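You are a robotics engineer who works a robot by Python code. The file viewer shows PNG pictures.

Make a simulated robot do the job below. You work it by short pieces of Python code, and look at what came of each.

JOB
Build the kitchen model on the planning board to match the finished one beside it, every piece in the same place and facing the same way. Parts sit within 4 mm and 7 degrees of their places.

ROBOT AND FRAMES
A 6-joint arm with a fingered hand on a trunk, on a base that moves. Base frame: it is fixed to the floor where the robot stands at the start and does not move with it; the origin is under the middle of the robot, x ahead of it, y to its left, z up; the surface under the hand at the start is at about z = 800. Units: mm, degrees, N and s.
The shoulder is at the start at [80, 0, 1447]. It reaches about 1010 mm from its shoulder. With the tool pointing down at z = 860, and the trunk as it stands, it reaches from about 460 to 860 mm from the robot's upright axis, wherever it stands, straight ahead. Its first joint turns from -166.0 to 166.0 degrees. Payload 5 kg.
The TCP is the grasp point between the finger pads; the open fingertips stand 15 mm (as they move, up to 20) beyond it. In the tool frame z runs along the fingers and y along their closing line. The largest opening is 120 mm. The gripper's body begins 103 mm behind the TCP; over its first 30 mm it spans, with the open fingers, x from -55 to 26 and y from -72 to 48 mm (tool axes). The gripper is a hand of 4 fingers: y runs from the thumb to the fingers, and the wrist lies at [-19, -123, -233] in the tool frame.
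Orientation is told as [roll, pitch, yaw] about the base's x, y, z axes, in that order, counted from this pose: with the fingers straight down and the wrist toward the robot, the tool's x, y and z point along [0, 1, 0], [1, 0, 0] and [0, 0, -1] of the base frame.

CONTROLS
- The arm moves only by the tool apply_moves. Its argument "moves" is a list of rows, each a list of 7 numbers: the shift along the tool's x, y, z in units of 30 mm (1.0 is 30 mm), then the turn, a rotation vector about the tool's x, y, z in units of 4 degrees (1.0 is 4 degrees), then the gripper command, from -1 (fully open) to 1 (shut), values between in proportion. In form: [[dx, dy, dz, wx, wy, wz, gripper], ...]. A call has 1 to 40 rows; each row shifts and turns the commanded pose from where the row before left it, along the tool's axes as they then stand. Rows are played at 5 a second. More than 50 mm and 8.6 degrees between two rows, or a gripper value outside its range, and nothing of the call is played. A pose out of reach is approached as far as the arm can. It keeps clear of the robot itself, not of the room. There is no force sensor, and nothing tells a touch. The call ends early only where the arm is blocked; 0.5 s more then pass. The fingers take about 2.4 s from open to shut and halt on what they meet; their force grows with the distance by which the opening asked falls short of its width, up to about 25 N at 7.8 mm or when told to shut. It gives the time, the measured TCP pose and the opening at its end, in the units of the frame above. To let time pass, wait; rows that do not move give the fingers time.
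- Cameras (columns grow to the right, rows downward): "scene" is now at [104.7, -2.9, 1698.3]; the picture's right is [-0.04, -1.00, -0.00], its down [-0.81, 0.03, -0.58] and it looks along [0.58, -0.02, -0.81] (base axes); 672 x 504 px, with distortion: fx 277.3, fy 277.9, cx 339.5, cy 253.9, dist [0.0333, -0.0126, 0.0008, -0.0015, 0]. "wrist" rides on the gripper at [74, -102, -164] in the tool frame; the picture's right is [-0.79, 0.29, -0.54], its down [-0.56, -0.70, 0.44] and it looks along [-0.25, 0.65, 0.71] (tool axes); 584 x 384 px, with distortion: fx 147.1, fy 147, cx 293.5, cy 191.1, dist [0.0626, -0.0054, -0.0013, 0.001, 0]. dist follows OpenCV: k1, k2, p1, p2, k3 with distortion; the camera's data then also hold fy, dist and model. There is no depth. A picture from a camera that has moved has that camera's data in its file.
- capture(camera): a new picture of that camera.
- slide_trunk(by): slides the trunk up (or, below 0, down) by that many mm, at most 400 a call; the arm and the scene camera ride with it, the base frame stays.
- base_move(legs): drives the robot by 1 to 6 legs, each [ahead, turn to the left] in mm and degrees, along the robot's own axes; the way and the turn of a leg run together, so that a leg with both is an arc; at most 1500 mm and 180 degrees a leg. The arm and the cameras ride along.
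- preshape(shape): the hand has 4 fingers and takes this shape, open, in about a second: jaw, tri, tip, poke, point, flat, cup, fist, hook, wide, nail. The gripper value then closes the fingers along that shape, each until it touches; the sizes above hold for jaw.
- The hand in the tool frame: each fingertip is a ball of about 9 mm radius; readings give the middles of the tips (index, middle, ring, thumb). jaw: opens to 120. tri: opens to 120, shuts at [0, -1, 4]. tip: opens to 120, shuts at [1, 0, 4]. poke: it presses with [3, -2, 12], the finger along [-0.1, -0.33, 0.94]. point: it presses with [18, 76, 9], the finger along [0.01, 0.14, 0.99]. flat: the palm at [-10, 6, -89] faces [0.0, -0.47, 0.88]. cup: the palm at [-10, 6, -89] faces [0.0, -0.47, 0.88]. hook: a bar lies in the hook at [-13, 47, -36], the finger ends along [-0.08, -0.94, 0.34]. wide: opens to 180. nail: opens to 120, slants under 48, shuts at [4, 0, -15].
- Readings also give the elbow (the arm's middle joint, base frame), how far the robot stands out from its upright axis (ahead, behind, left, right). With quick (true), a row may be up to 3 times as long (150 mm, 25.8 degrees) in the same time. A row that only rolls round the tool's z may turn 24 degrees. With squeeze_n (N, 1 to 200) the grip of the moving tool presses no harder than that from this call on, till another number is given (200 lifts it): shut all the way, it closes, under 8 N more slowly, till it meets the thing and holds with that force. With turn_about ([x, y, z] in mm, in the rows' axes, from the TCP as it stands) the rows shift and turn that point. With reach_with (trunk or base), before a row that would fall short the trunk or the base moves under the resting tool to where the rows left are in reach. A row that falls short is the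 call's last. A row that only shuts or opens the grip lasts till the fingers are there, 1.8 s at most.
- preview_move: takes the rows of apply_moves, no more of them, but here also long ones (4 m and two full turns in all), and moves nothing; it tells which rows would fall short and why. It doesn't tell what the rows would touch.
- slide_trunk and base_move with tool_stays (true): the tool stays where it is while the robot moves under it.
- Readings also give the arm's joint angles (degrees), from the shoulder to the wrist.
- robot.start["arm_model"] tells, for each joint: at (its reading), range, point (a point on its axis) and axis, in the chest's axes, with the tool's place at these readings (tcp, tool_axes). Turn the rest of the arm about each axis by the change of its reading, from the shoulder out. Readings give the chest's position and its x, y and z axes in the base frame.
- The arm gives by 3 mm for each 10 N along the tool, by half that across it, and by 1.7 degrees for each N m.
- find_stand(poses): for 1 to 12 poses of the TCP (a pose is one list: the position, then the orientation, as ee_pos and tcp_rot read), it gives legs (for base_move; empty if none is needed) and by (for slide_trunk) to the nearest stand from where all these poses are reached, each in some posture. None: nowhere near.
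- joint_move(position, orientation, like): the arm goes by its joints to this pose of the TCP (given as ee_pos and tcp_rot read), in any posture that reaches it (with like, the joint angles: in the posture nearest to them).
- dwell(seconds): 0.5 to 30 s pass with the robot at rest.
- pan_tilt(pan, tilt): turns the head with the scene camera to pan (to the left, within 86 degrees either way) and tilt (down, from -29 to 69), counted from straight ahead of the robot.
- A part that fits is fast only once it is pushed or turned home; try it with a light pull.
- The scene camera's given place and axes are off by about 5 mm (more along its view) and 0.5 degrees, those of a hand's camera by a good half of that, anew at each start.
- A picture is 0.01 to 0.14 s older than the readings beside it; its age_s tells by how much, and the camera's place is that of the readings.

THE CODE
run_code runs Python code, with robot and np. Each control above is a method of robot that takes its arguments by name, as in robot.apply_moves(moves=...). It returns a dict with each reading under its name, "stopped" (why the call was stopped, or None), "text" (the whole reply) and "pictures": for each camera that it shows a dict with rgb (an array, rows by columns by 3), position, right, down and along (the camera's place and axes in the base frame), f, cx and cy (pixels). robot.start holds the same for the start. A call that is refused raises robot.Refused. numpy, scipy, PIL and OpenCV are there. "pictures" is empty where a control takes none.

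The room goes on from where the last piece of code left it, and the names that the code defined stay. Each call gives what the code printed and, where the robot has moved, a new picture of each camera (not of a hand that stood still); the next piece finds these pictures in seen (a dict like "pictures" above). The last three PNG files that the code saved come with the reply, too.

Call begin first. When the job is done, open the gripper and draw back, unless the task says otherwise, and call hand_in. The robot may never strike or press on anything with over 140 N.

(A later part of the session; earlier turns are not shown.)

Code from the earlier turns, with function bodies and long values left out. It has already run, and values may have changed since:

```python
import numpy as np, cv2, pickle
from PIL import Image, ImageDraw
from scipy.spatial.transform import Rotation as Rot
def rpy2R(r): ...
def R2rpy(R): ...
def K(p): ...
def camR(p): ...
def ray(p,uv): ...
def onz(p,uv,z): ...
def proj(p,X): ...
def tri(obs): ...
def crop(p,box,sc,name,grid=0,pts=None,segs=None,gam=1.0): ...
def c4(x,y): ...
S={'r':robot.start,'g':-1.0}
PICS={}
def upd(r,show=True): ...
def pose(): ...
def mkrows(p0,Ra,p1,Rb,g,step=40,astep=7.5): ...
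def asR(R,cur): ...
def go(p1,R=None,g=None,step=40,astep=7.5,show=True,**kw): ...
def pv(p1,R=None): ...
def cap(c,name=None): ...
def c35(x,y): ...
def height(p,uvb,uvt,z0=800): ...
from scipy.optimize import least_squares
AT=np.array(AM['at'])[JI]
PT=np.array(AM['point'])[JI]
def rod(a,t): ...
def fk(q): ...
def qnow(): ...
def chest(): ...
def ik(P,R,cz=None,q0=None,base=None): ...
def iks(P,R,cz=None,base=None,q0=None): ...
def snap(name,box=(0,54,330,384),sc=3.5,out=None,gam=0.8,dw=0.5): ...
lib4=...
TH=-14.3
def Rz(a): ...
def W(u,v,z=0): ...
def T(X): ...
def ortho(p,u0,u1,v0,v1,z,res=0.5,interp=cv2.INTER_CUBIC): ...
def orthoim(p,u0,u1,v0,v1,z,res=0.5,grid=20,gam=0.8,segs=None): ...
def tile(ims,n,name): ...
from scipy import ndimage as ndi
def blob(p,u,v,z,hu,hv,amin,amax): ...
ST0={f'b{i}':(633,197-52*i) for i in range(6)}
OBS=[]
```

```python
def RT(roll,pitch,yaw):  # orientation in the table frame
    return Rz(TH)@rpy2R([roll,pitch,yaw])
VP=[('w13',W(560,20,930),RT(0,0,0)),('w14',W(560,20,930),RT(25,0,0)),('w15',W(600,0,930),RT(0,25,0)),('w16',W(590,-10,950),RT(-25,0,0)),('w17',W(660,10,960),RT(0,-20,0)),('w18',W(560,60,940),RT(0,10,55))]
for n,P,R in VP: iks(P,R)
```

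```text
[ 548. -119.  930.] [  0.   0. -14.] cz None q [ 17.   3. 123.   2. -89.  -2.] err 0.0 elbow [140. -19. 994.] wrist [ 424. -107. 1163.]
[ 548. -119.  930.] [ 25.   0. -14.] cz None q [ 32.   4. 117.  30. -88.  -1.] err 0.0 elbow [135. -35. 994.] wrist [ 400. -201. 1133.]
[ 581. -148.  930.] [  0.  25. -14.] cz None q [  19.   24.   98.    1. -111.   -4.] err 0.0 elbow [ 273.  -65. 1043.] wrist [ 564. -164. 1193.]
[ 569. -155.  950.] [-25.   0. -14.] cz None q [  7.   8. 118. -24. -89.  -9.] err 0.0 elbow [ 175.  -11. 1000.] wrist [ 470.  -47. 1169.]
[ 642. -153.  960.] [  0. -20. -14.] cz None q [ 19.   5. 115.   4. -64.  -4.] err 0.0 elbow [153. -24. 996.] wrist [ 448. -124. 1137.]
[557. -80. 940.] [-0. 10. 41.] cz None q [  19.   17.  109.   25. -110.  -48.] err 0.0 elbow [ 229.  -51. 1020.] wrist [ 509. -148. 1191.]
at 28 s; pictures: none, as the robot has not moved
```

```python
for n,P,R in VP:
    go(P,R,show=False); snap(n,dw=0.8); print(n,S['r']['ee_pos'],S['r']['tcp_rot'])
go(W(560,20,960),RT(0,0,0))
OBS=[]
names=['w0','w7','w8','w9','w10','w11','w12']+[v[0] for v in VP]
for n in names:
    p=PICS[n]
    for k,(u,v) in ST0.items():
        b=blob(p,u,v,812,15,22,305,420) if k[0]!='s' else blob(p,u,v,812,13,13,50,95)
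        if b and (k[0]=='s' or 23.5<b[4]<27.5): OBS.append((n,k,proj(p,W(b[0],b[1],812))))
print(len(OBS))
def corr(p,c,e=None):
    q=dict(p); M=camR(p); 
    pos=np.array(p['position'])+M.T@c[:3]; M=Rot.from_rotvec(np.radians(c[3:6])).as_matrix()@M
    if e is not None: pos=pos+e[:3]; M=M@Rot.from_rotvec(np.radians(e[3:6])).as_matrix()
    q['position']=pos;q['right'],q['down'],q['along']=M; return q
def studs(x):
    u0,v0,a,z,pit,du,dvi,su0,sv0,su1,sv1=x
    L={f'b{i}':(0,(2.5-i)*pit) for i in range(6)}
    L.update({f'i{i}':(-du,dvi+(1-i)*pit) for i in range(3)})
    L.update({'s0':(su0,sv0),'s1':(su1,sv1)})
    return {k:W(u0,v0,z)+Rz(TH+a)@np.array([q[0],q[1],0]) for k,q in L.items()}
def res(x):
    c=x[:6];St=studs(x[6:17]);E=x[17:].reshape(-1,6);r=[]
    Q={n:corr(PICS[n],c,E[i]) for i,n in enumerate(names)}
    for n,k,uv in OBS: r+=list((proj(Q[n],St[k])-uv)/0.25)
    return np.r_[r,c[:3]/3,c[3:]/0.3,(E[:,:3]/0.4).ravel(),(E[:,3:]/0.1).ravel()]
x0=np.r_[np.zeros(6),633,68,-0.7,812,52,116,0,-177,107,-177,-107,np.zeros(6*len(names))]
s=least_squares(res,x0,loss='soft_l1'); x=s.x
cov=np.linalg.inv(s.jac.T@s.jac); sd=np.sqrt(np.diag(cov))
np.set_printoptions(suppress=True,linewidth=200)
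print(x[:17].round(2)); print(sd[:17].round(2)); print(x[17:].reshape(-1,6).round(2)); print(np.std(s.fun[:2*len(OBS)])*.25)
```

```text
w13 [546.9, -118.0, 930.0] [0.3, 0.1, -14.1]
w14 [547.8, -119.5, 930.3] [24.8, -0.1, -14.8]
w15 [581.8, -147.4, 929.2] [0.0, 25.1, -13.8]
w16 [569.2, -154.7, 949.0] [-24.5, 0.0, -14.2]
w17 [641.5, -154.7, 959.7] [-0.6, -19.9, -14.2]
w18 [557.7, -82.3, 940.1] [-0.1, 9.8, 40.6]
t 43.8 pos [548.0, -117.7, 960.6] rot [0.3, -0.2, -14.1] gap 119.5 J [17.3, 5.8, 0.0, 125.7, 2.0, -94.4, -2.2] elb [156.7, -24.7, 996.3] chestz 1398.9  
108
[  -0.88    2.55   -1.27    0.11   -0.15   -0.17  628.11   67.08   -1.02  814.64   50.98  114.99   -0.25 -174.91  104.82 -174.94 -105.31]
[0.71 0.77 0.9  0.11 0.09 0.11 0.59 0.6  0.14 1.04 0.11 0.25 0.14 0.4  0.31 0.39 0.34]
[[-0.01 -0.01 -0.09  0.03 -0.02  0.01]
 [-0.19  0.05  0.12 -0.02 -0.14 -0.  ]
 [ 0.36 -0.36 -0.14  0.12  0.1   0.03]
 [-0.36  0.08 -0.1  -0.05 -0.07  0.05]
 [-0.9   0.16  0.31 -0.05 -0.03 -0.  ]
 [-0.1   0.12  0.22 -0.01  0.05 -0.04]
 [ 0.44  0.08 -0.49 -0.1   0.13  0.01]
 [ 0.11 -0.52 -0.07  0.15  0.01  0.03]
 [-0.1   0.15 -0.   -0.06 -0.03 -0.09]
 [ 0.27  0.   -0.16  0.02  0.14  0.01]
 [ 0.02 -0.12  0.6   0.08  0.05 -0.  ]
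 [ 0.03  0.19  0.1  -0.04  0.02 -0.04]
 [ 0.07 -0.07 -0.14  0.05  0.01 -0.03]]
0.09651543064135584
at 44 s; pictures: scene, wrist
```

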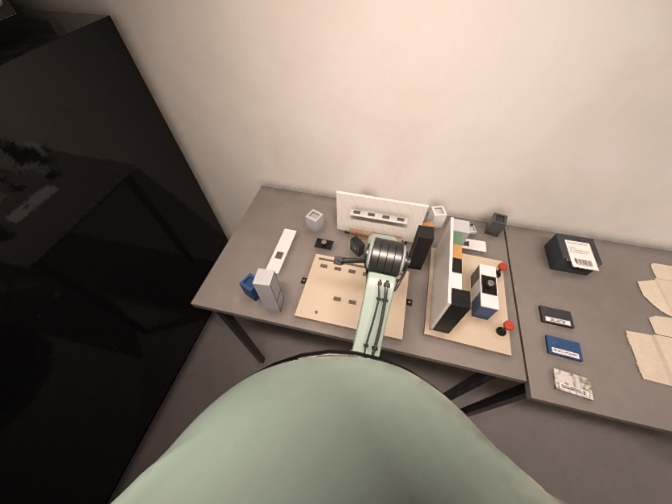

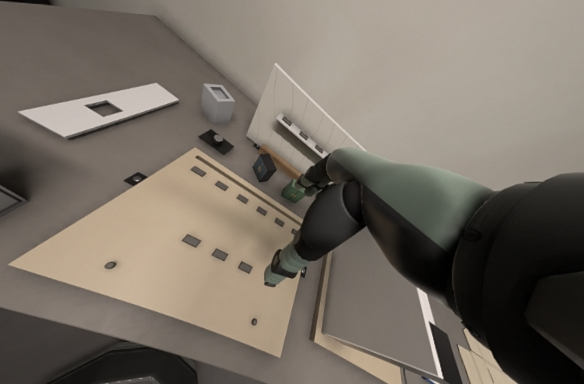

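```python
def res2(y):
    x=np.r_[y[:10],51,115,0,-175,105,-175,-105,y[10:]]
    return res(x)
s=least_squares(res2,np.r_[x[:10],x[17:]],loss='soft_l1'); y=s.x
print(y[:10].round(2),np.sqrt(np.diag(np.linalg.inv(s.jac.T@s.jac)))[:10].round(2))
CC=y[:6].copy(); O=W(y[6],y[7],0); TH=TH+y[8]; print(O,TH,T(O))
PE={n:y[10:].reshape(-1,6)[i] for i,n in enumerate(names)}
lib5=r'''
# board frame: origin at the middle of the back stud row; u away from the robot, v to the left
def W(u,v,z=0): return O+Rz(TH)@np.array([u,v,z],float)
def T(X): return (np.array(X,float)-O)@Rz(TH)
def C(n):
    p=PICS[n] if isinstance(n,str) else n
    return corr(p,CC if p['f']<200 else CS,PE.get(n) if isinstance(n,str) else None)
def ortho(p,u0,u1,v0,v1,z,res=0.5,interp=cv2.INTER_CUBIC):
    us=np.arange(u1,u0,-res);vs=np.arange(v1,v0,-res)
    V,U=np.meshgrid(vs,us)
    X=np.c_[U.ravel(),V.ravel(),np.full(U.size,z)]@Rz(TH).T+O
    uv=proj(p,X).astype(np.float32)
    Xc=(X-np.array(p['position']))@camR(p).T
    uv[(Xc[:,2]<1)|(np.hypot(Xc[:,0],Xc[:,1])>2.6*Xc[:,2])]=-100
    return cv2.remap(p['rgb'],uv[:,0].reshape(U.shape),uv[:,1].reshape(U.shape),interp),U,V
'''
open('lib5.py','w').write(lib5); exec(lib5); CS=np.zeros(6)
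tile([orthoim(C(n),-230,380,-550,450,800,1.2,grid=50) for n in ['w4','w5','w6','w7']],2,'a.png')
orthoim(C('s2'),-260,400,-560,450,800,0.8,grid=50).save('b.png')
```

```text
[ -0.82   2.42  -1.28   0.11  -0.16  -0.16 628.25  66.92  -0.98 814.71] [0.7  0.75 0.85 0.1  0.09 0.1  0.57 0.57 0.13 0.97]
[625.316398   -90.33192075   0.        ] -15.276362450061317 [627.02180374  77.61514769   0.        ]
at 44 s; pictures: a.png, b.png
```

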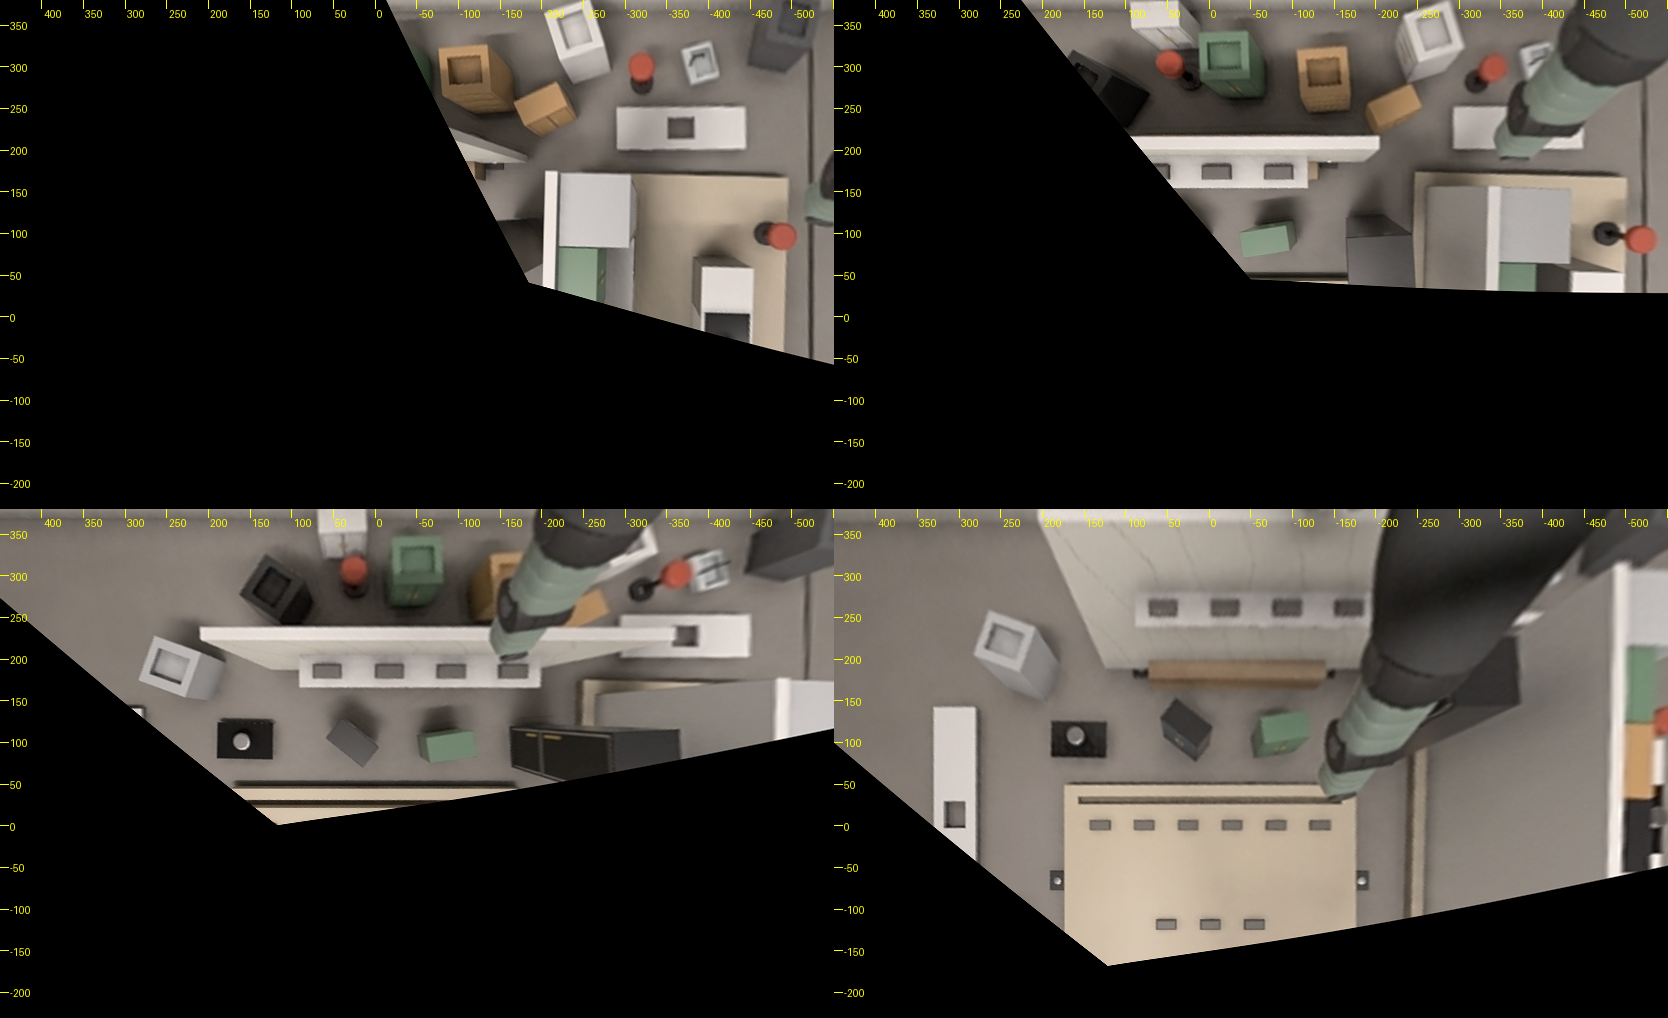

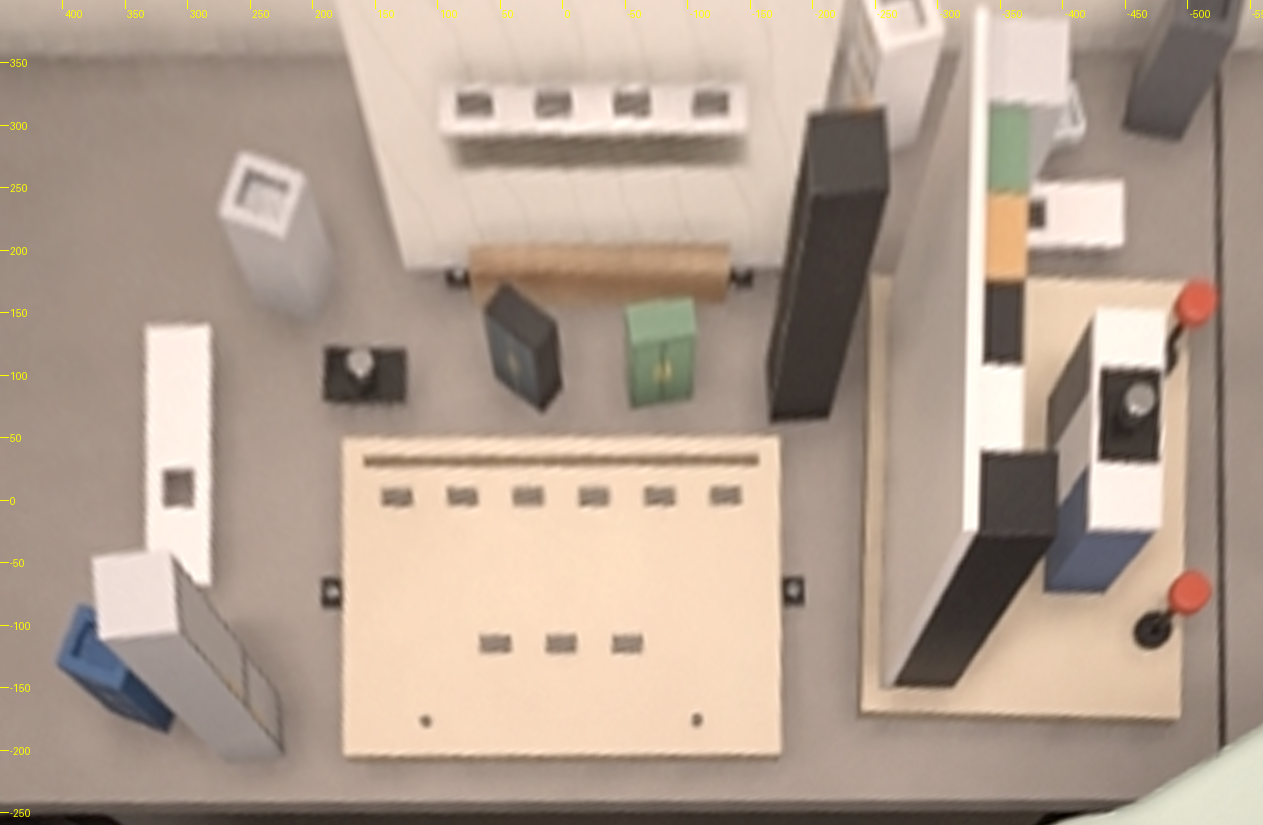

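```python
for P,R in [(W(-60,0,1000),RT(0,0,60)),(W(-60,0,1000),RT(0,0,90)),(W(-30,60,1000),RT(0,0,90)),(W(-30,60,1020),RT(20,0,90)),(W(-30,60,1020),RT(0,-20,90)),(W(-30,60,1020),RT(20,-20,90)),(W(-30,60,1020),RT(10,-30,100))]:
    iks(P,R)
print(robot.find_stand(poses=[list(W(310,-480,850))+[0,0,TH]])['text'])
print(robot.find_stand(poses=[list(W(310,0,850))+[0,0,TH+90]])['text'])
```

```text
[ 567.  -75. 1000.] [ 0.  0. 45.] cz None q [  23.   20.  113.   37. -112.  -47.] err 0.0 elbow [ 240.  -68. 1029.] wrist [ 494. -175. 1233.]
[ 567.  -75. 1000.] [ 0.  0. 75.] cz None q [  23.   24.  100.   45. -115.  -72.] err 44.2 elbow [ 266.  -78. 1044.] wrist [ 545. -194. 1204.]
[ 612.  -25. 1000.] [ 0.  0. 75.] cz None q [  16.   30.   94.   43. -115.  -68.] err 15.1 elbow [ 305.  -65. 1065.] wrist [ 597. -148. 1223.]
[ 612.  -25. 1020.] [20. -0. 75.] cz None q [  16.   42.   66.   47. -115.  -62.] err 60.8 elbow [ 371.  -81. 1124.] wrist [ 693. -171. 1196.]
[ 612.  -25. 1020.] [  0. -20.  75.] cz None q [  24.   29.   91.   64. -112.  -68.] err 0.0 elbow [ 291.  -93. 1062.] wrist [ 580. -218. 1197.]
[ 612.  -25. 1020.] [ 20. -20.  75.] cz None q [  22.   38.   68.   65. -115.  -64.] err 31.8 elbow [ 342. -104. 1103.] wrist [ 655. -227. 1162.]
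[ 612.  -25. 1020.] [ 10. -30.  85.] cz None q [  23.   37.   67.   73. -115.  -76.] err 30.7 elbow [ 333. -108. 1097.] wrist [ 645. -241. 1143.]
legs: [[0.0, -33.7], [270.4, 0.0], [0.0, 33.7]]
by: -300.0
legs: [[0.0, -11.3], [382.4, 0.0], [0.0, 11.3]]
by: 0.0
at 44 s; pictures: scene, wrist
```

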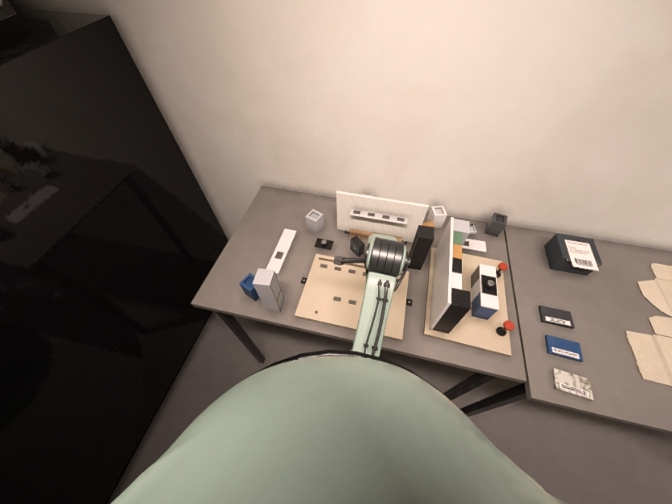

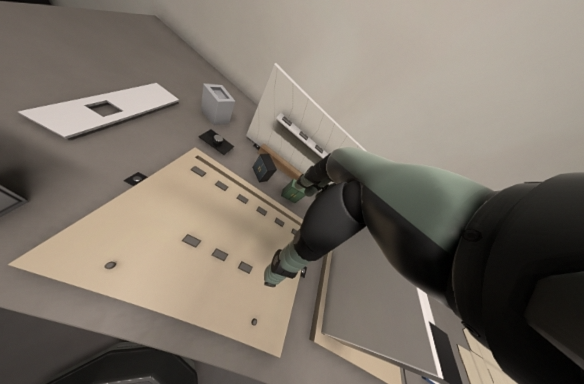

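```python
def ikc(P,R,cz,base=(0,0,0),flip=False):
    # closed form start for the numeric IK
    H=Rz(base[2]); c=np.array([base[0],base[1],cz]); Pc=H.T@(np.array(P,float)-c); Rc=H.T@asR(R,None)
    t0,Rt0,P0=fk(AT); wl=Rt0.T@(P0[4]-t0)
    w=Pc+Rc@wl; sh=PT[1]; d=w-sh
    q1=-np.degrees(np.arctan2(d[1],d[0]))
    L1=np.linalg.norm(P0[2]-P0[1]);L2=np.linalg.norm(P0[4]-P0[2]);D=np.linalg.norm(d)
    ce=np.clip((D*D-L1*L1-L2*L2)/(2*L1*L2),-1,1); q4=np.degrees(np.arccos(ce))
    q2=np.degrees(np.arctan2(np.hypot(d[0],d[1]),-d[2])-np.arctan2(L2*np.sin(np.radians(q4)),L1+L2*ce))
    best=None
    for s in (-60,0,60):
        q0=np.array([q1,q2,q4,s,-90,-s*1.3])
        q,e,pts=ik(P,R,cz,q0,base)
        if best is None or e<best[1]: best=(q,e,pts)
        if e<0.1: break
    return best
t0,Rt0,P0=fk(AT); print(np.linalg.norm(P0[2]-P0[1]),np.linalg.norm(P0[4]-P0[2]))
for z in (850,):
  for r in (450,550,650,750,850,900):
    line=f'z{z} r{r}: '
    for yaw in (0,45,75,90,110,135,180):
        ok=[cz for cz in (1200,1300,1400,1480,1550) if ikc([r,0,z],[0,0,yaw],cz)[1]<0.5]
        line+=f' {yaw}:{min(ok)}-{max(ok)}' if ok else f' {yaw}:none'
    print(line)
```

```text
408.98061078735753 342.0240196243533
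z850 r450:  0:1300-1550 45:1300-1550 75:1400-1550 90:1480-1550 110:1480-1550 135:1550-1550 180:none
z850 r550:  0:1200-1550 45:1300-1550 75:1400-1550 90:1400-1550 110:1480-1550 135:1480-1550 180:none
z850 r650:  0:1200-1550 45:1200-1550 75:1300-1550 90:1300-1480 110:1400-1400 135:1400-1400 180:none
z850 r750:  0:1200-1550 45:1200-1480 75:1200-1400 90:1200-1300 110:1200-1200 135:none 180:none
z850 r850:  0:1200-1400 45:1200-1300 75:none 90:none 110:none 135:none 180:none
z850 r900:  0:1200-1300 45:none 75:none 90:none 110:none 135:none 180:none
at 44 s; pictures: none, as the robot has not moved
```

```python
upd(robot.slide_trunk(by=80))
iks(W(-30,60,1020),RT(0,-20,90)); iks(W(-30,60,1020),RT(15,-15,95))
go(W(-30,60,1020),RT(15,-15,95))
snap('w19',(0,0,584,384),2.4,'a.png',gam=0.6)
print(S['r']['text'])
```

```text
t 45.3 pos [547.8, -119.5, 1040.0] rot [0.3, -0.1, -14.0] gap 119.5 J [17.3, 5.9, 0.0, 125.9, 2.1, -94.9, -2.3] elb [157.9, -23.5, 1075.5] chestz 1476.5  
[ 612.  -25. 1020.] [  0. -20.  75.] cz None q [  24.   26.   83.   60. -107.  -78.] err 0.0 elbow [ 273.  -84. 1126.] wrist [ 580. -218. 1197.]
[ 612.  -25. 1020.] [ 15. -15.  80.] cz None q [  20.   37.   63.   55. -115.  -78.] err 7.6 elbow [ 339.  -94. 1174.] wrist [ 660. -211. 1196.]
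t 48.3 pos [612.4, -24.2, 1018.8] rot [15.1, -14.3, 77.0] gap 119.5 J [20.3, 35.5, 0.0, 66.8, 55.1, -115.2, -74.9] elb [331.7, -95.2, 1168.1] chestz 1476.5  
t: 48.8
ee_pos: [611.5, -24.3, 1018.3]
tcp_rot: [15.1, -14.3, 77.0]
finger_gap: 119.5
shape: jaw
fingertips: [[8.3, 69.0, 3.9], [-14.5, 68.9, 5.5], [-36.3, 70.0, 0.4], [-0.3, -69.4, 1.4]]
joint angles: [20.3, 35.4, 0.0, 66.9, 55.1, -115.2, -74.9]
elbow: [331.8, -94.3, 1168.3]
trunk travel left (down, up): [-756.0, 84.0]
robot x, y, heading: [-0.6, 0.8, 0.0]
stands out: [694.0, 296.0, 338.0, 338.0]
chest position: [0.5, -0.0, 1476.6]
chest axes: [[1.0, 0.0, -0.0003], [0.0, 1.0, 0.0], [0.0003, 0.0, 1.0]]
head pan, tilt: [-2.0, 54.5]
at 49 s; pictures: scene, wrist, a.png
```

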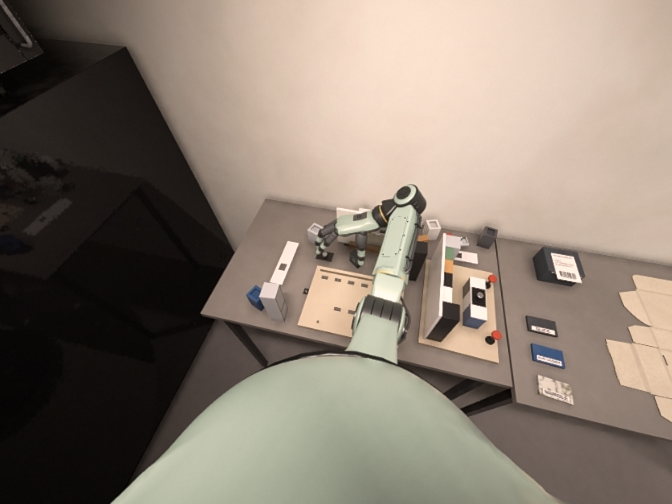

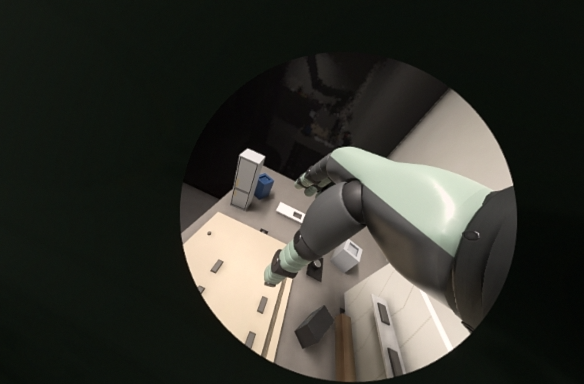

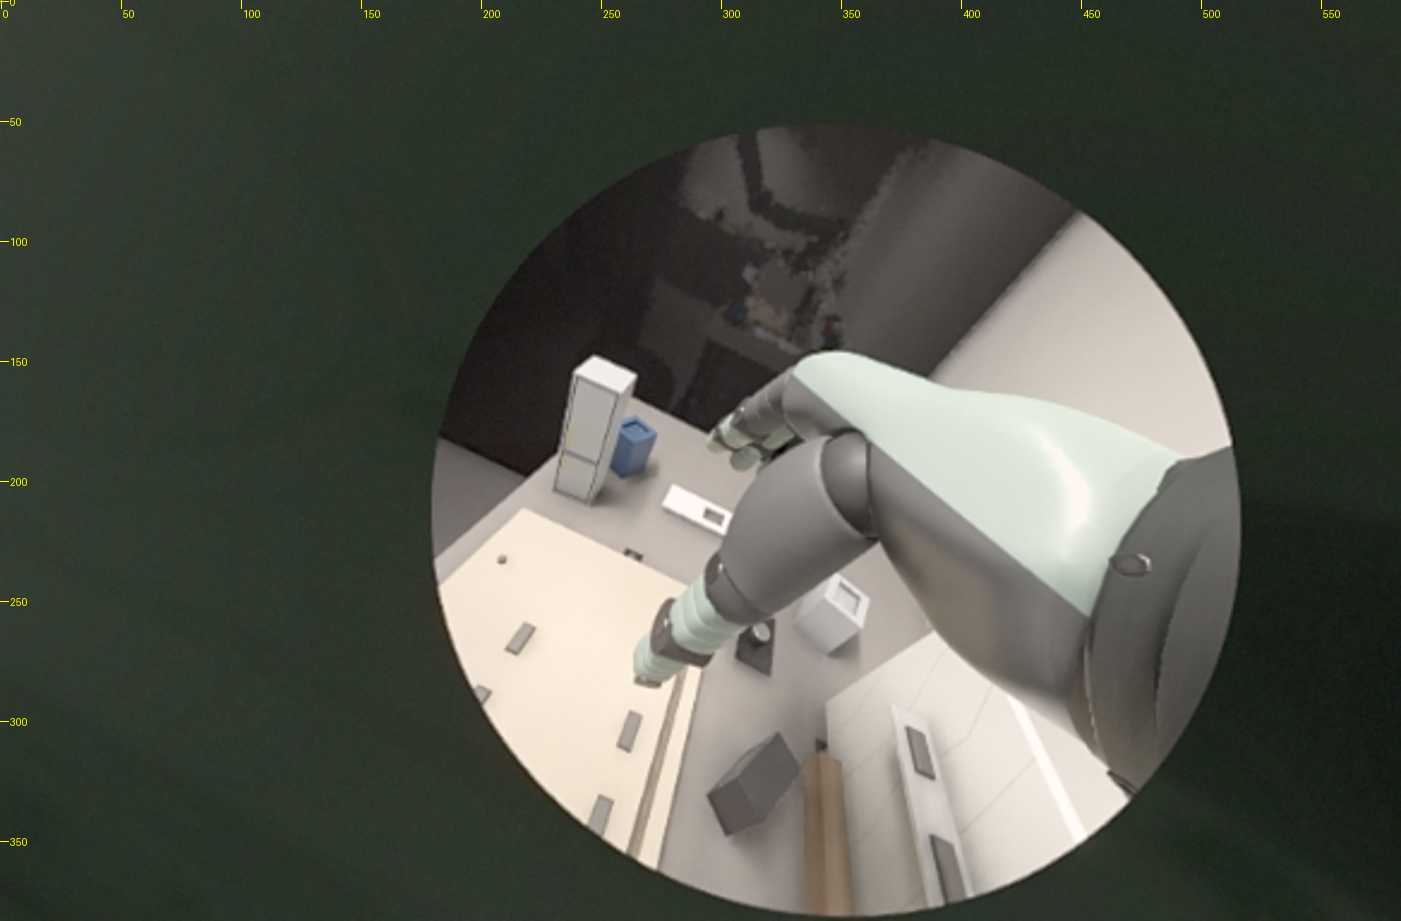

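```python
go(W(-30,0,1030),RT(0,0,0))
iks(W(-30,-40,1000),RT(0,0,-80));iks(W(-30,-40,1000),RT(-10,-10,-85))
go(W(-30,-40,1000),RT(-10,-10,-80))
snap('w20',(0,0,584,384),2.4,'a.png',gam=0.6)
```

```text
t 51.7 pos [597.8, -82.2, 1030.8] rot [0.1, -0.2, -15.6] gap 119.5 J [9.9, 10.0, 0.0, 118.6, -3.3, -91.5, 4.4] elb [187.9, -19.2, 1082.0] chestz 1476.6  
[ 586. -121. 1000.] [  0.   0. -95.] cz None q [  -0.   20.   97.  -41. -115.   77.] err 0.3 elbow [ 259.    1. 1109.] wrist [ 578.    3. 1233.]
[ 586. -121. 1000.] [ -10.  -10. -100.] cz None q [  -3.   26.   81.  -51. -115.   79.] err 30.7 elbow [ 293.   11. 1128.] wrist [ 629.   28. 1190.]
t 54.2 pos [585.3, -119.1, 1002.6] rot [-10.1, -9.0, -89.1] gap 119.5 J [-4.3, 23.5, 0.0, 89.1, -51.6, -115.5, 68.5] elb [275.8, 14.9, 1120.3] chestz 1476.6
at 55 s; pictures: scene, wrist, a.png
```

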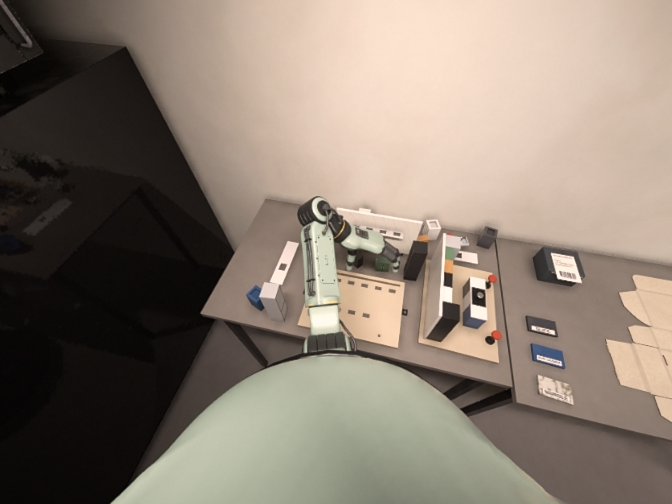

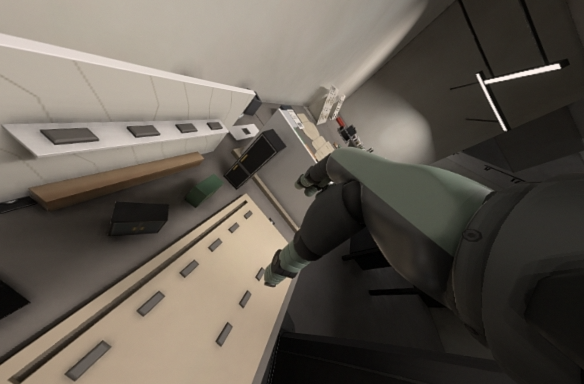

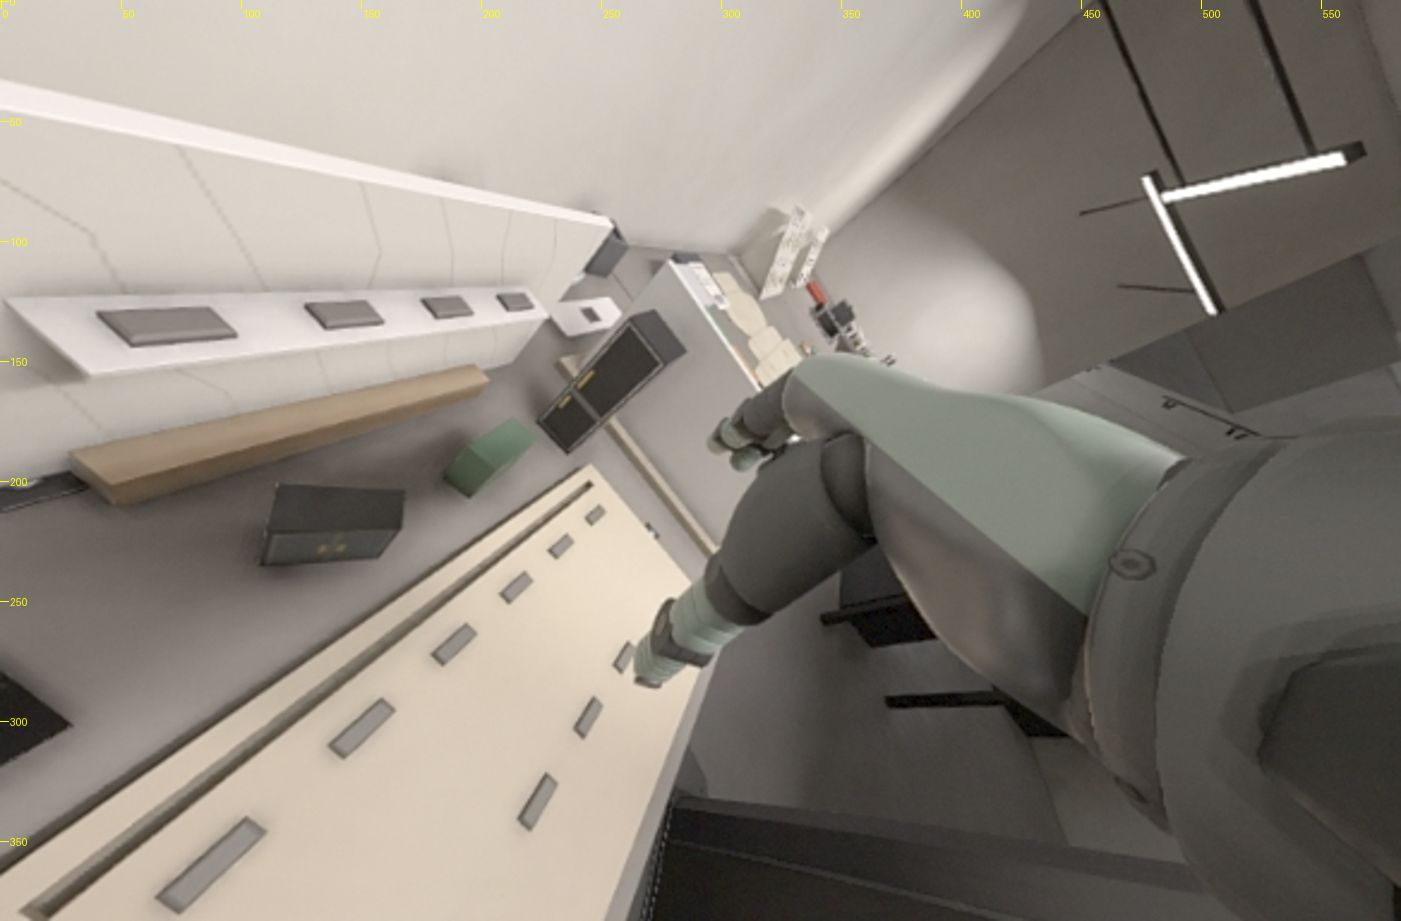

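```python
P=W(-170,-100,900);R=RT(0,0,-70); iks(P,R)
go(W(-100,-60,950),RT(0,0,-60)); go(P,R)
w=snap('w21')
segs=[([x,y,300],[x,y,1100]) for x,y in [(0,0),(100,0),(-100,0)]]+[([x0,-300,300],[x0,300,300]) for x0 in (0,)]
crop(C('w21'),(150,200,584,384),3.5,'a.png',grid=50,gam=0.45,segs=segs)
crop(C('w20'),(150,200,584,384),3.5,'b.png',grid=50,gam=0.45,segs=segs)
```

```text
[ 435. -142.  900.] [  0.   0. -85.] cz None q [  4.  -7. 114. -37. -99.  73.] err 0.0 elbow [  70.    1. 1068.] wrist [ 405.  -21. 1133.]
t 55.7 pos [514.1, -122.9, 949.8] rot [0.1, 0.0, -75.0] gap 119.5 J [1.3, 2.8, 0.0, 112.5, -36.1, -100.9, 62.1] elb [136.9, -2.2, 1069.7] chestz 1475.8  
t 56.9 pos [433.9, -141.5, 896.8] rot [-0.1, -0.3, -85.1] gap 119.5 J [3.5, -6.8, 0.0, 114.1, -37.4, -98.9, 73.0] elb [71.0, 1.7, 1068.6] chestz 1475.7
at 57 s; pictures: scene, wrist, a.png, b.png
```

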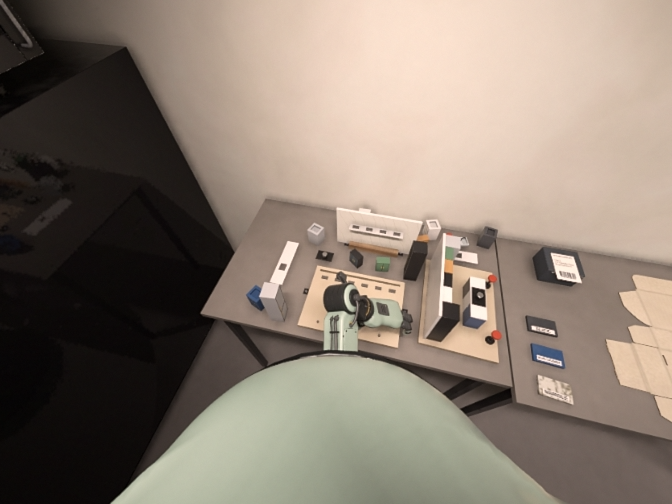

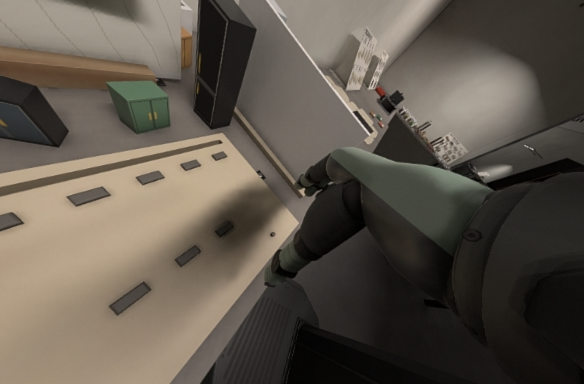

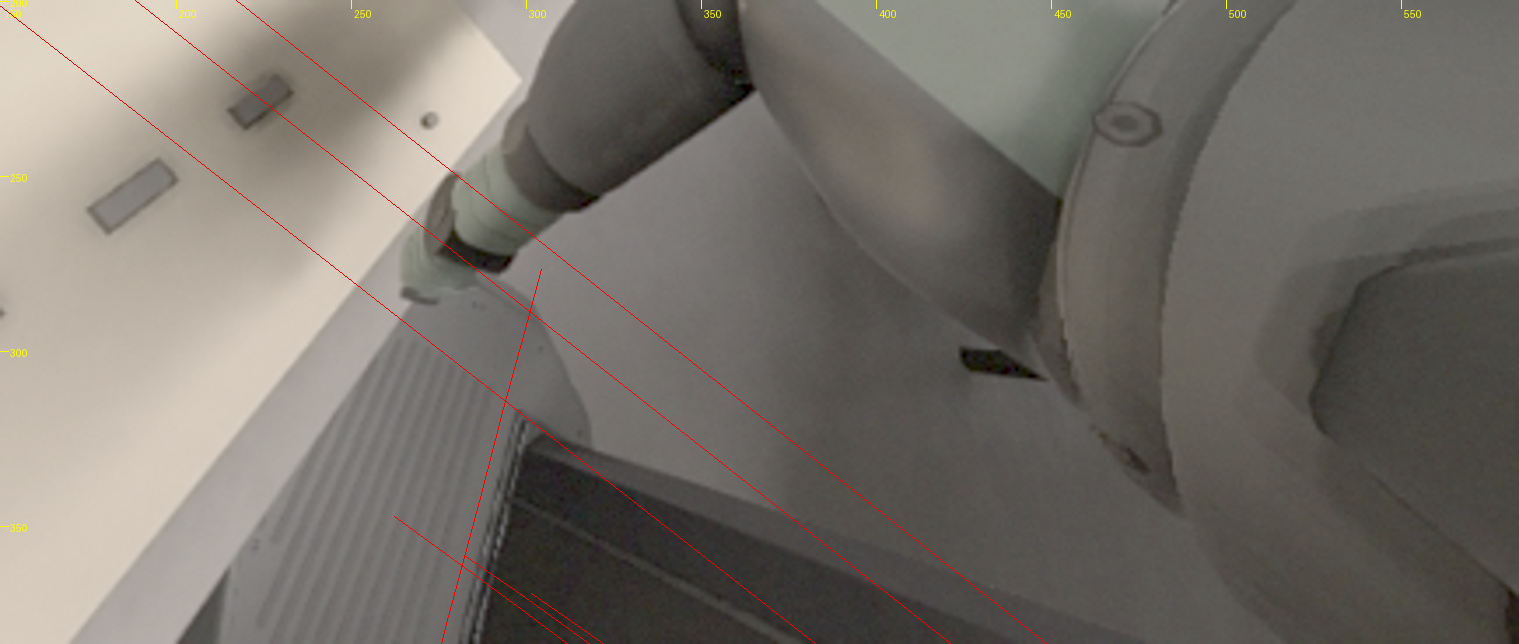

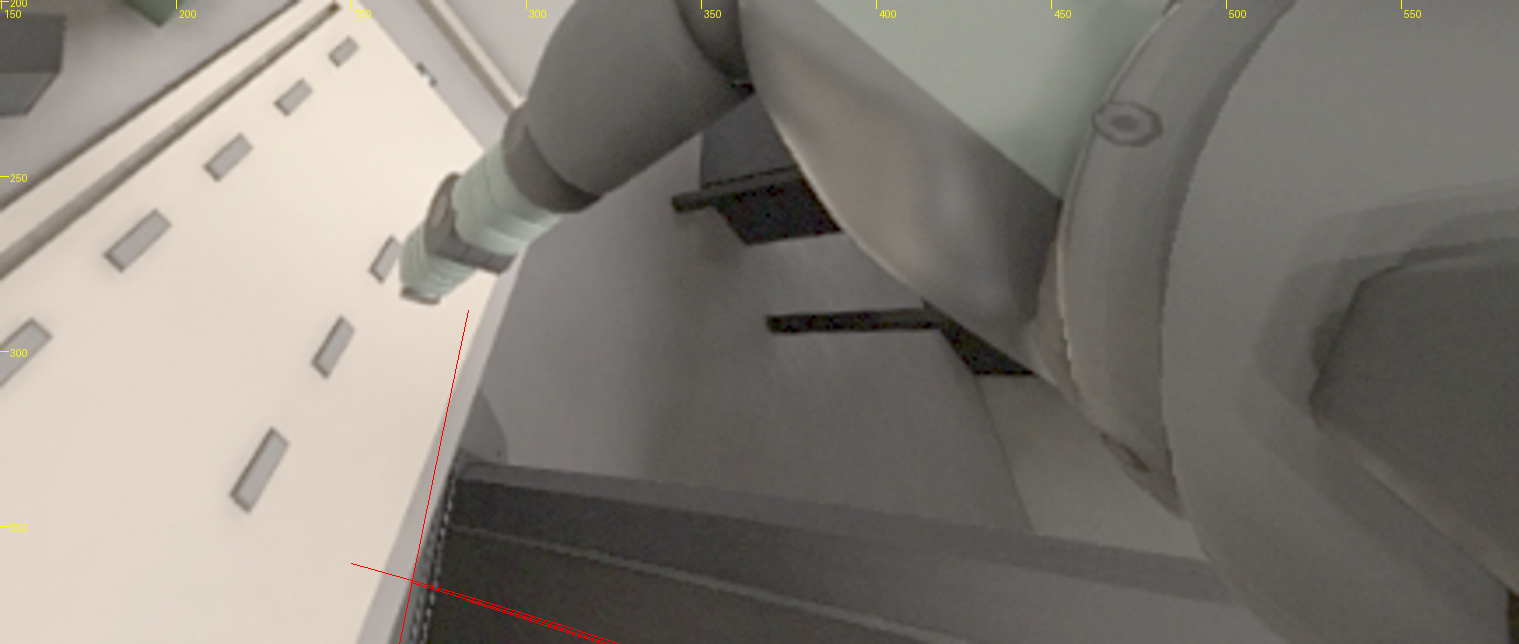

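```python
go(W(-100,-60,1000),RT(0,0,-40)); go(W(-80,-78,1100),RT(0,0,0))
def vplane(p,a,b):
    n=np.cross(ray(p,a)[0],ray(p,b)[0]); return n/np.linalg.norm(n),np.array(p['position'])
n1,o1=vplane(C('w21'),(303,329),(400,362)); n2,o2=vplane(C('w20'),(281,336),(495,367))
print(n1,n2); A=np.array([n1[:2],n2[:2]]); 
for z in (400,800): print(z,np.linalg.solve(A,[n1@o1-n1[2]*z,n2@o2-n2[2]*z]))
p=PICS['s0']; print('left leg foot',T(onz(p,(265,365),0)))
print('right leg feet',T(onz(p,(468,412),0)),T(onz(p,(455,397),0)))
crop(PICS['s1'],(180,300,560,430),4,'a.png',grid=20,gam=0.6)
crop(cap('scene','s3'),(180,300,560,430),4,'b.png',grid=20,gam=0.6)
```

```text
t 58.9 pos [513.9, -123.8, 1003.3] rot [0.4, 0.1, -55.4] gap 119.5 J [5.7, 1.6, 0.0, 123.9, -27.4, -98.3, 39.1] elb [131.4, -3.1, 1069.4] chestz 1475.9  
t 60.6 pos [526.2, -144.3, 1100.8] rot [-0.3, 0.0, -15.2] gap 119.5 J [21.8, 10.8, 0.0, 132.6, 3.9, -106.5, -4.3] elb [187.4, -41.0, 1083.8] chestz 1475.9  
[-0.1574705   0.98740413  0.01536664] [-0.16266539  0.98665238  0.00755298]
400 [-464.88528193 -173.26336071]
800 [-1052.0760504   -273.13319196]
left leg foot [-216.26555907  464.70876994    0.        ]
right leg feet [-189.3044689  -674.53758144    0.        ] [-132.81867078 -608.69205829    0.        ]
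at 61 s; pictures: scene, wrist, a.png, b.png
```

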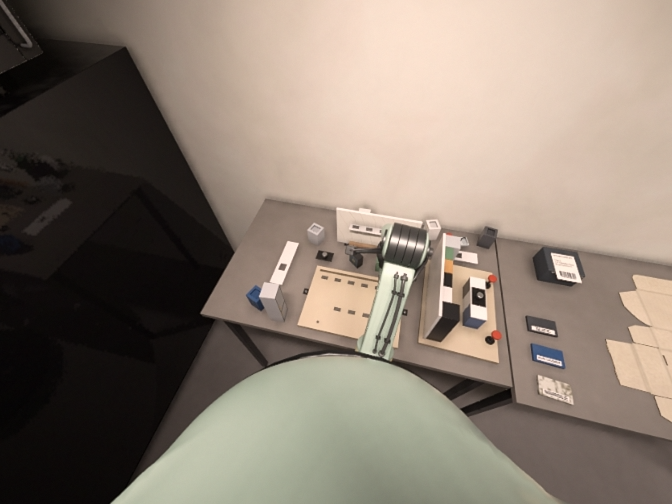

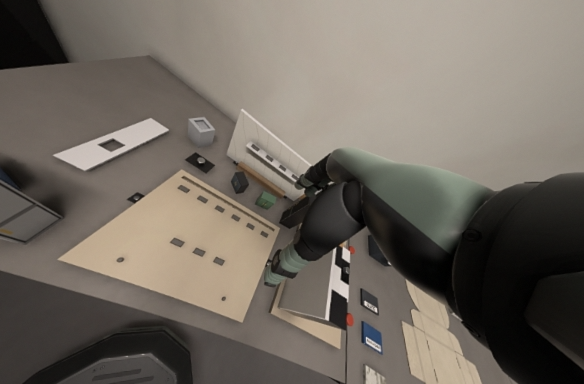

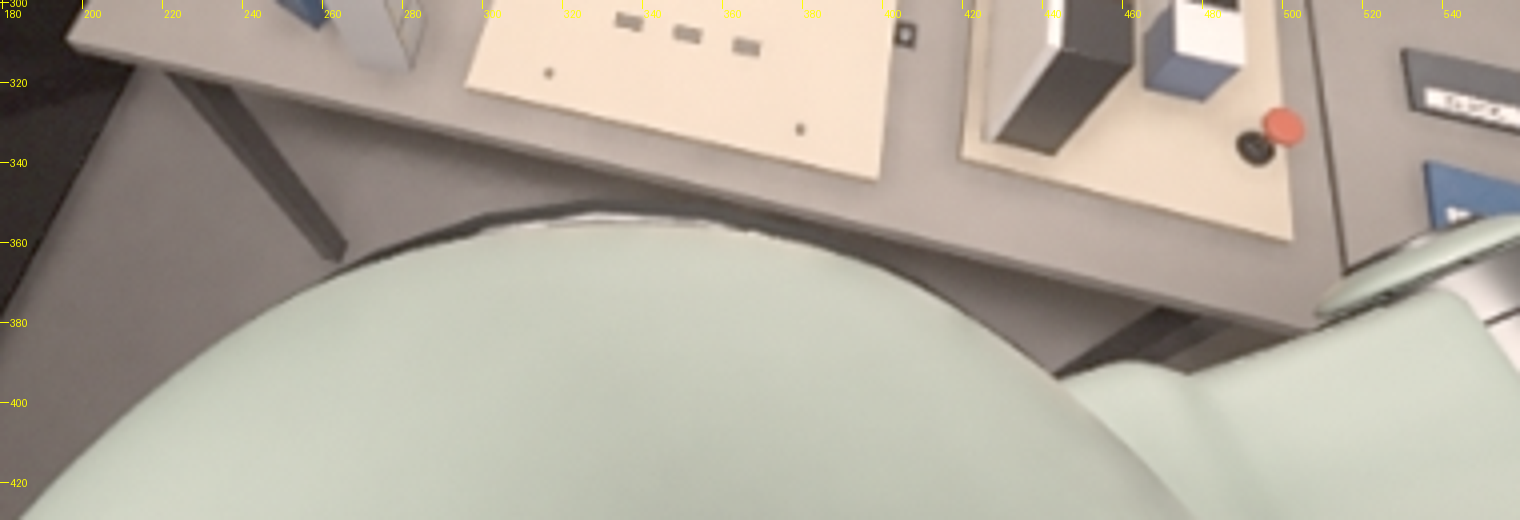

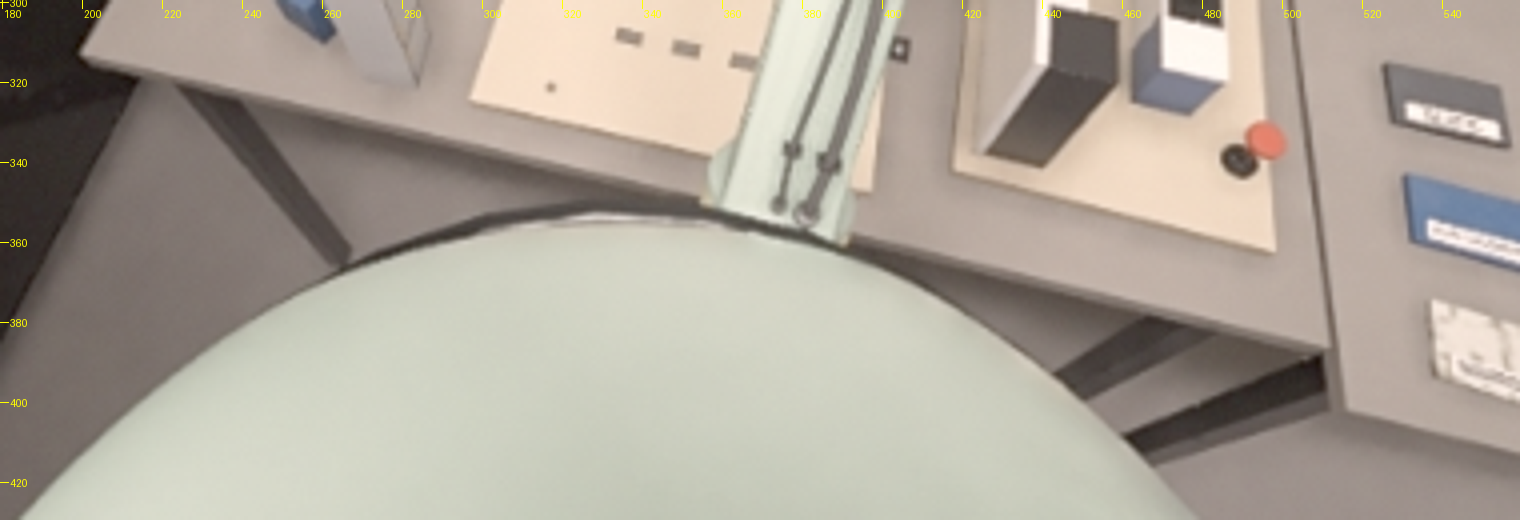

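```python
r=upd(robot.base_move(legs=[[170,0],[0,-15.3]])); print(r['text'])
print(T([*r['robot x, y, heading'][:2],0]))
ST={f'b{i}':(0,(2.5-i)*51) for i in range(6)}; ST.update({f'i{i}':(-115,(1-i)*51) for i in range(3)}); ST.update({'s0':(-175,105),'s1':(-175,-105)})
ZS=814.7
def chk(n,keys=None):
    p=C(n); out=[]
    for k,(u,v) in ST.items():
        if keys and k not in keys: continue
        b=blob(p,u,v,ZS,15,22,290,420) if k[0]!='s' else blob(p,u,v,ZS,13,13,45,95)
        if b and (k[0]=='s' or 23<b[4]<27.5): out.append((k,round(b[0]-u,1),round(b[1]-v,1)))
    print(n,' '.join(f'{k}:{a},{b}' for k,a,b in out)); return out
snap('w22'); chk('w22'); chk('w13'); chk('w21');chk('w20');chk('s3')
```

```text
t 63.3 pos [641.5, -277.7, 1100.1] rot [-0.2, 0.0, -30.6] gap 119.5 J [21.7, 10.7, 0.0, 132.6, 3.8, -106.4, -4.2] elb [338.8, -89.1, 1082.2] chestz 1477.1  
t: 63.3
ee_pos: [641.5, -277.7, 1100.1]
tcp_rot: [-0.2, 0.0, -30.6]
finger_gap: 119.5
shape: jaw
fingertips: [[8.3, 69.0, 3.9], [-14.5, 68.9, 5.5], [-36.3, 70.0, 0.4], [-0.3, -69.4, 1.4]]
joint angles: [21.7, 10.7, 0.0, 132.6, 3.8, -106.4, -4.2]
elbow: [338.8, -89.1, 1082.2]
trunk travel left (down, up): [-756.0, 84.0]
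robot x, y, heading: [166.0, 0.2, -15.6]
stands out: [614.0, 296.0, 338.0, 338.0]
chest position: [171.3, 0.7, 1477.1]
chest axes: [[0.9647, -0.2633, 0.0003], [0.2633, 0.9647, -0.0002], [-0.0002, 0.0003, 1.0]]
head pan, tilt: [-2.0, 54.5]
[-466.93990989  -33.68534845    0.        ]
w22 b1:0.0,-0.9 b2:0.0,-0.8 b3:-0.1,-0.9 b4:0.1,-0.4 b5:-0.0,-0.4
w13 b0:0.0,0.3 b1:-0.0,0.3 b2:-0.1,0.2 b3:0.1,-0.2 b4:0.0,0.0 i0:-0.1,0.1 i1:-0.0,-0.1 i2:0.1,0.0 s0:0.1,-0.0 s1:-0.2,-0.1
w21 b2:-1.6,-1.5 b3:-1.5,-1.6 b4:-1.3,-1.5 b5:-1.3,-1.6 i0:-1.4,-1.5 i1:-1.4,-1.9 s1:-1.0,-1.3
w20 b1:-2.3,-1.2 b2:-2.4,-1.0 b3:-2.3,-1.0 b4:-2.2,-1.0 b5:-2.3,-1.3 i0:-2.4,-0.8 i1:-2.4,-0.7
s3
at 64 s; pictures: scene, wrist
```

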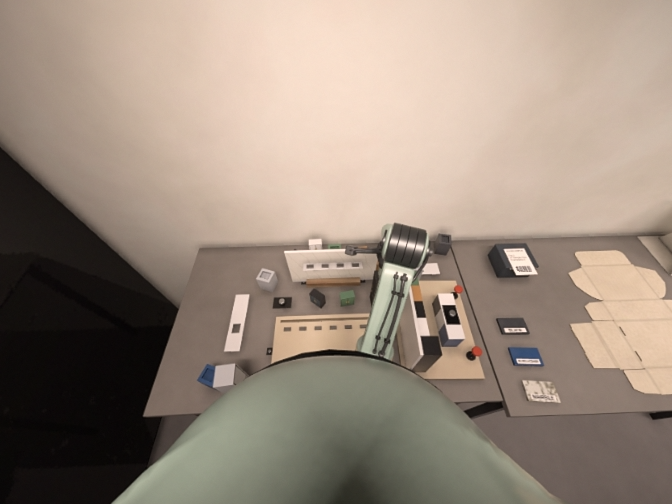

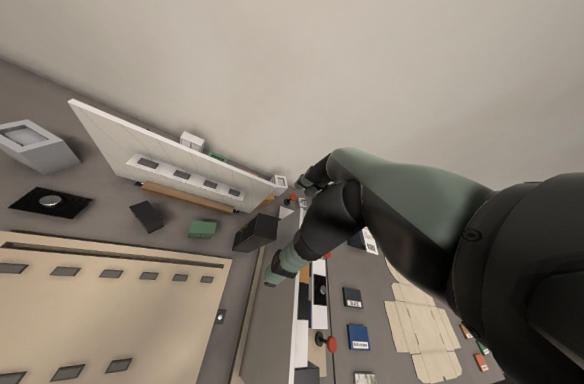

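```python
def chest():
    r=S['r']; a=r['chest axes'][0]; return np.array(r['chest position'],float),float(np.degrees(np.arctan2(a[1],a[0])))
def basenow():
    c,h=chest(); return (c[0],c[1],h)
def reach(P,R,cz=None,show=True):
    q,e,pts=ikc(P,R,cz or chest()[0][2],basenow())
    if show: print('P',T(P).round(0),'cz',cz,'q',q.round(0),'err',round(e,1),'elbow',T(pts[2]).round(0),'wrist',T(pts[4]).round(0))
    return e
VP=[('w23',W(200,-380,1060),RT(0,0,-45)),('w24',W(230,-250,1060),RT(0,0,-50)),('w25',W(230,-100,1060),RT(0,0,-55)),('w26',W(230,50,1060),RT(0,0,-50)),('w27',W(240,150,1060),RT(0,0,0)),('w28',W(60,230,1060),RT(0,0,20)),('w29',W(250,-130,1060),RT(0,0,40))]
for n,P,R in VP: reach(P,R)
```

```text
P [ 200. -380. 1060.] cz None q [ 30.  31.  90.  -9. -85.  13.] err 0.0 elbow [-170. -153. 1149.] wrist [  99. -307. 1293.]
P [ 230. -250. 1060.] cz None q [ 15.  29.  94. -20. -92.  29.] err 0.0 elbow [-159.  -90. 1139.] wrist [ 136. -168. 1293.]
P [ 230. -100. 1060.] cz None q [  -2.   28.   97.  -31. -100.   45.] err 0.0 elbow [-159.  -23. 1134.] wrist [ 143.  -10. 1293.]
P [ 230.   50. 1060.] cz None q [ -17.   30.   93.  -35. -104.   53.] err 0.0 elbow [-157.   39. 1143.] wrist [ 136.  132. 1293.]
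P [ 240.  150. 1060.] cz None q [-18.  27.  97. -11. -89.  15.] err 0.0 elbow [-171.   37. 1134.] wrist [ 117.  131. 1293.]
P [  60.  230. 1060.] cz None q [-31.  11. 123.  -7. -97.   8.] err 0.0 elbow [-281.   29. 1085.] wrist [ -49.  170. 1293.]
P [ 250. -130. 1060.] cz None q [ 19.  35.  83.  31. -96. -50.] err 0.0 elbow [-131. -119. 1166.] wrist [ 168. -224. 1293.]
at 64 s; pictures: none, as the robot has not moved
```

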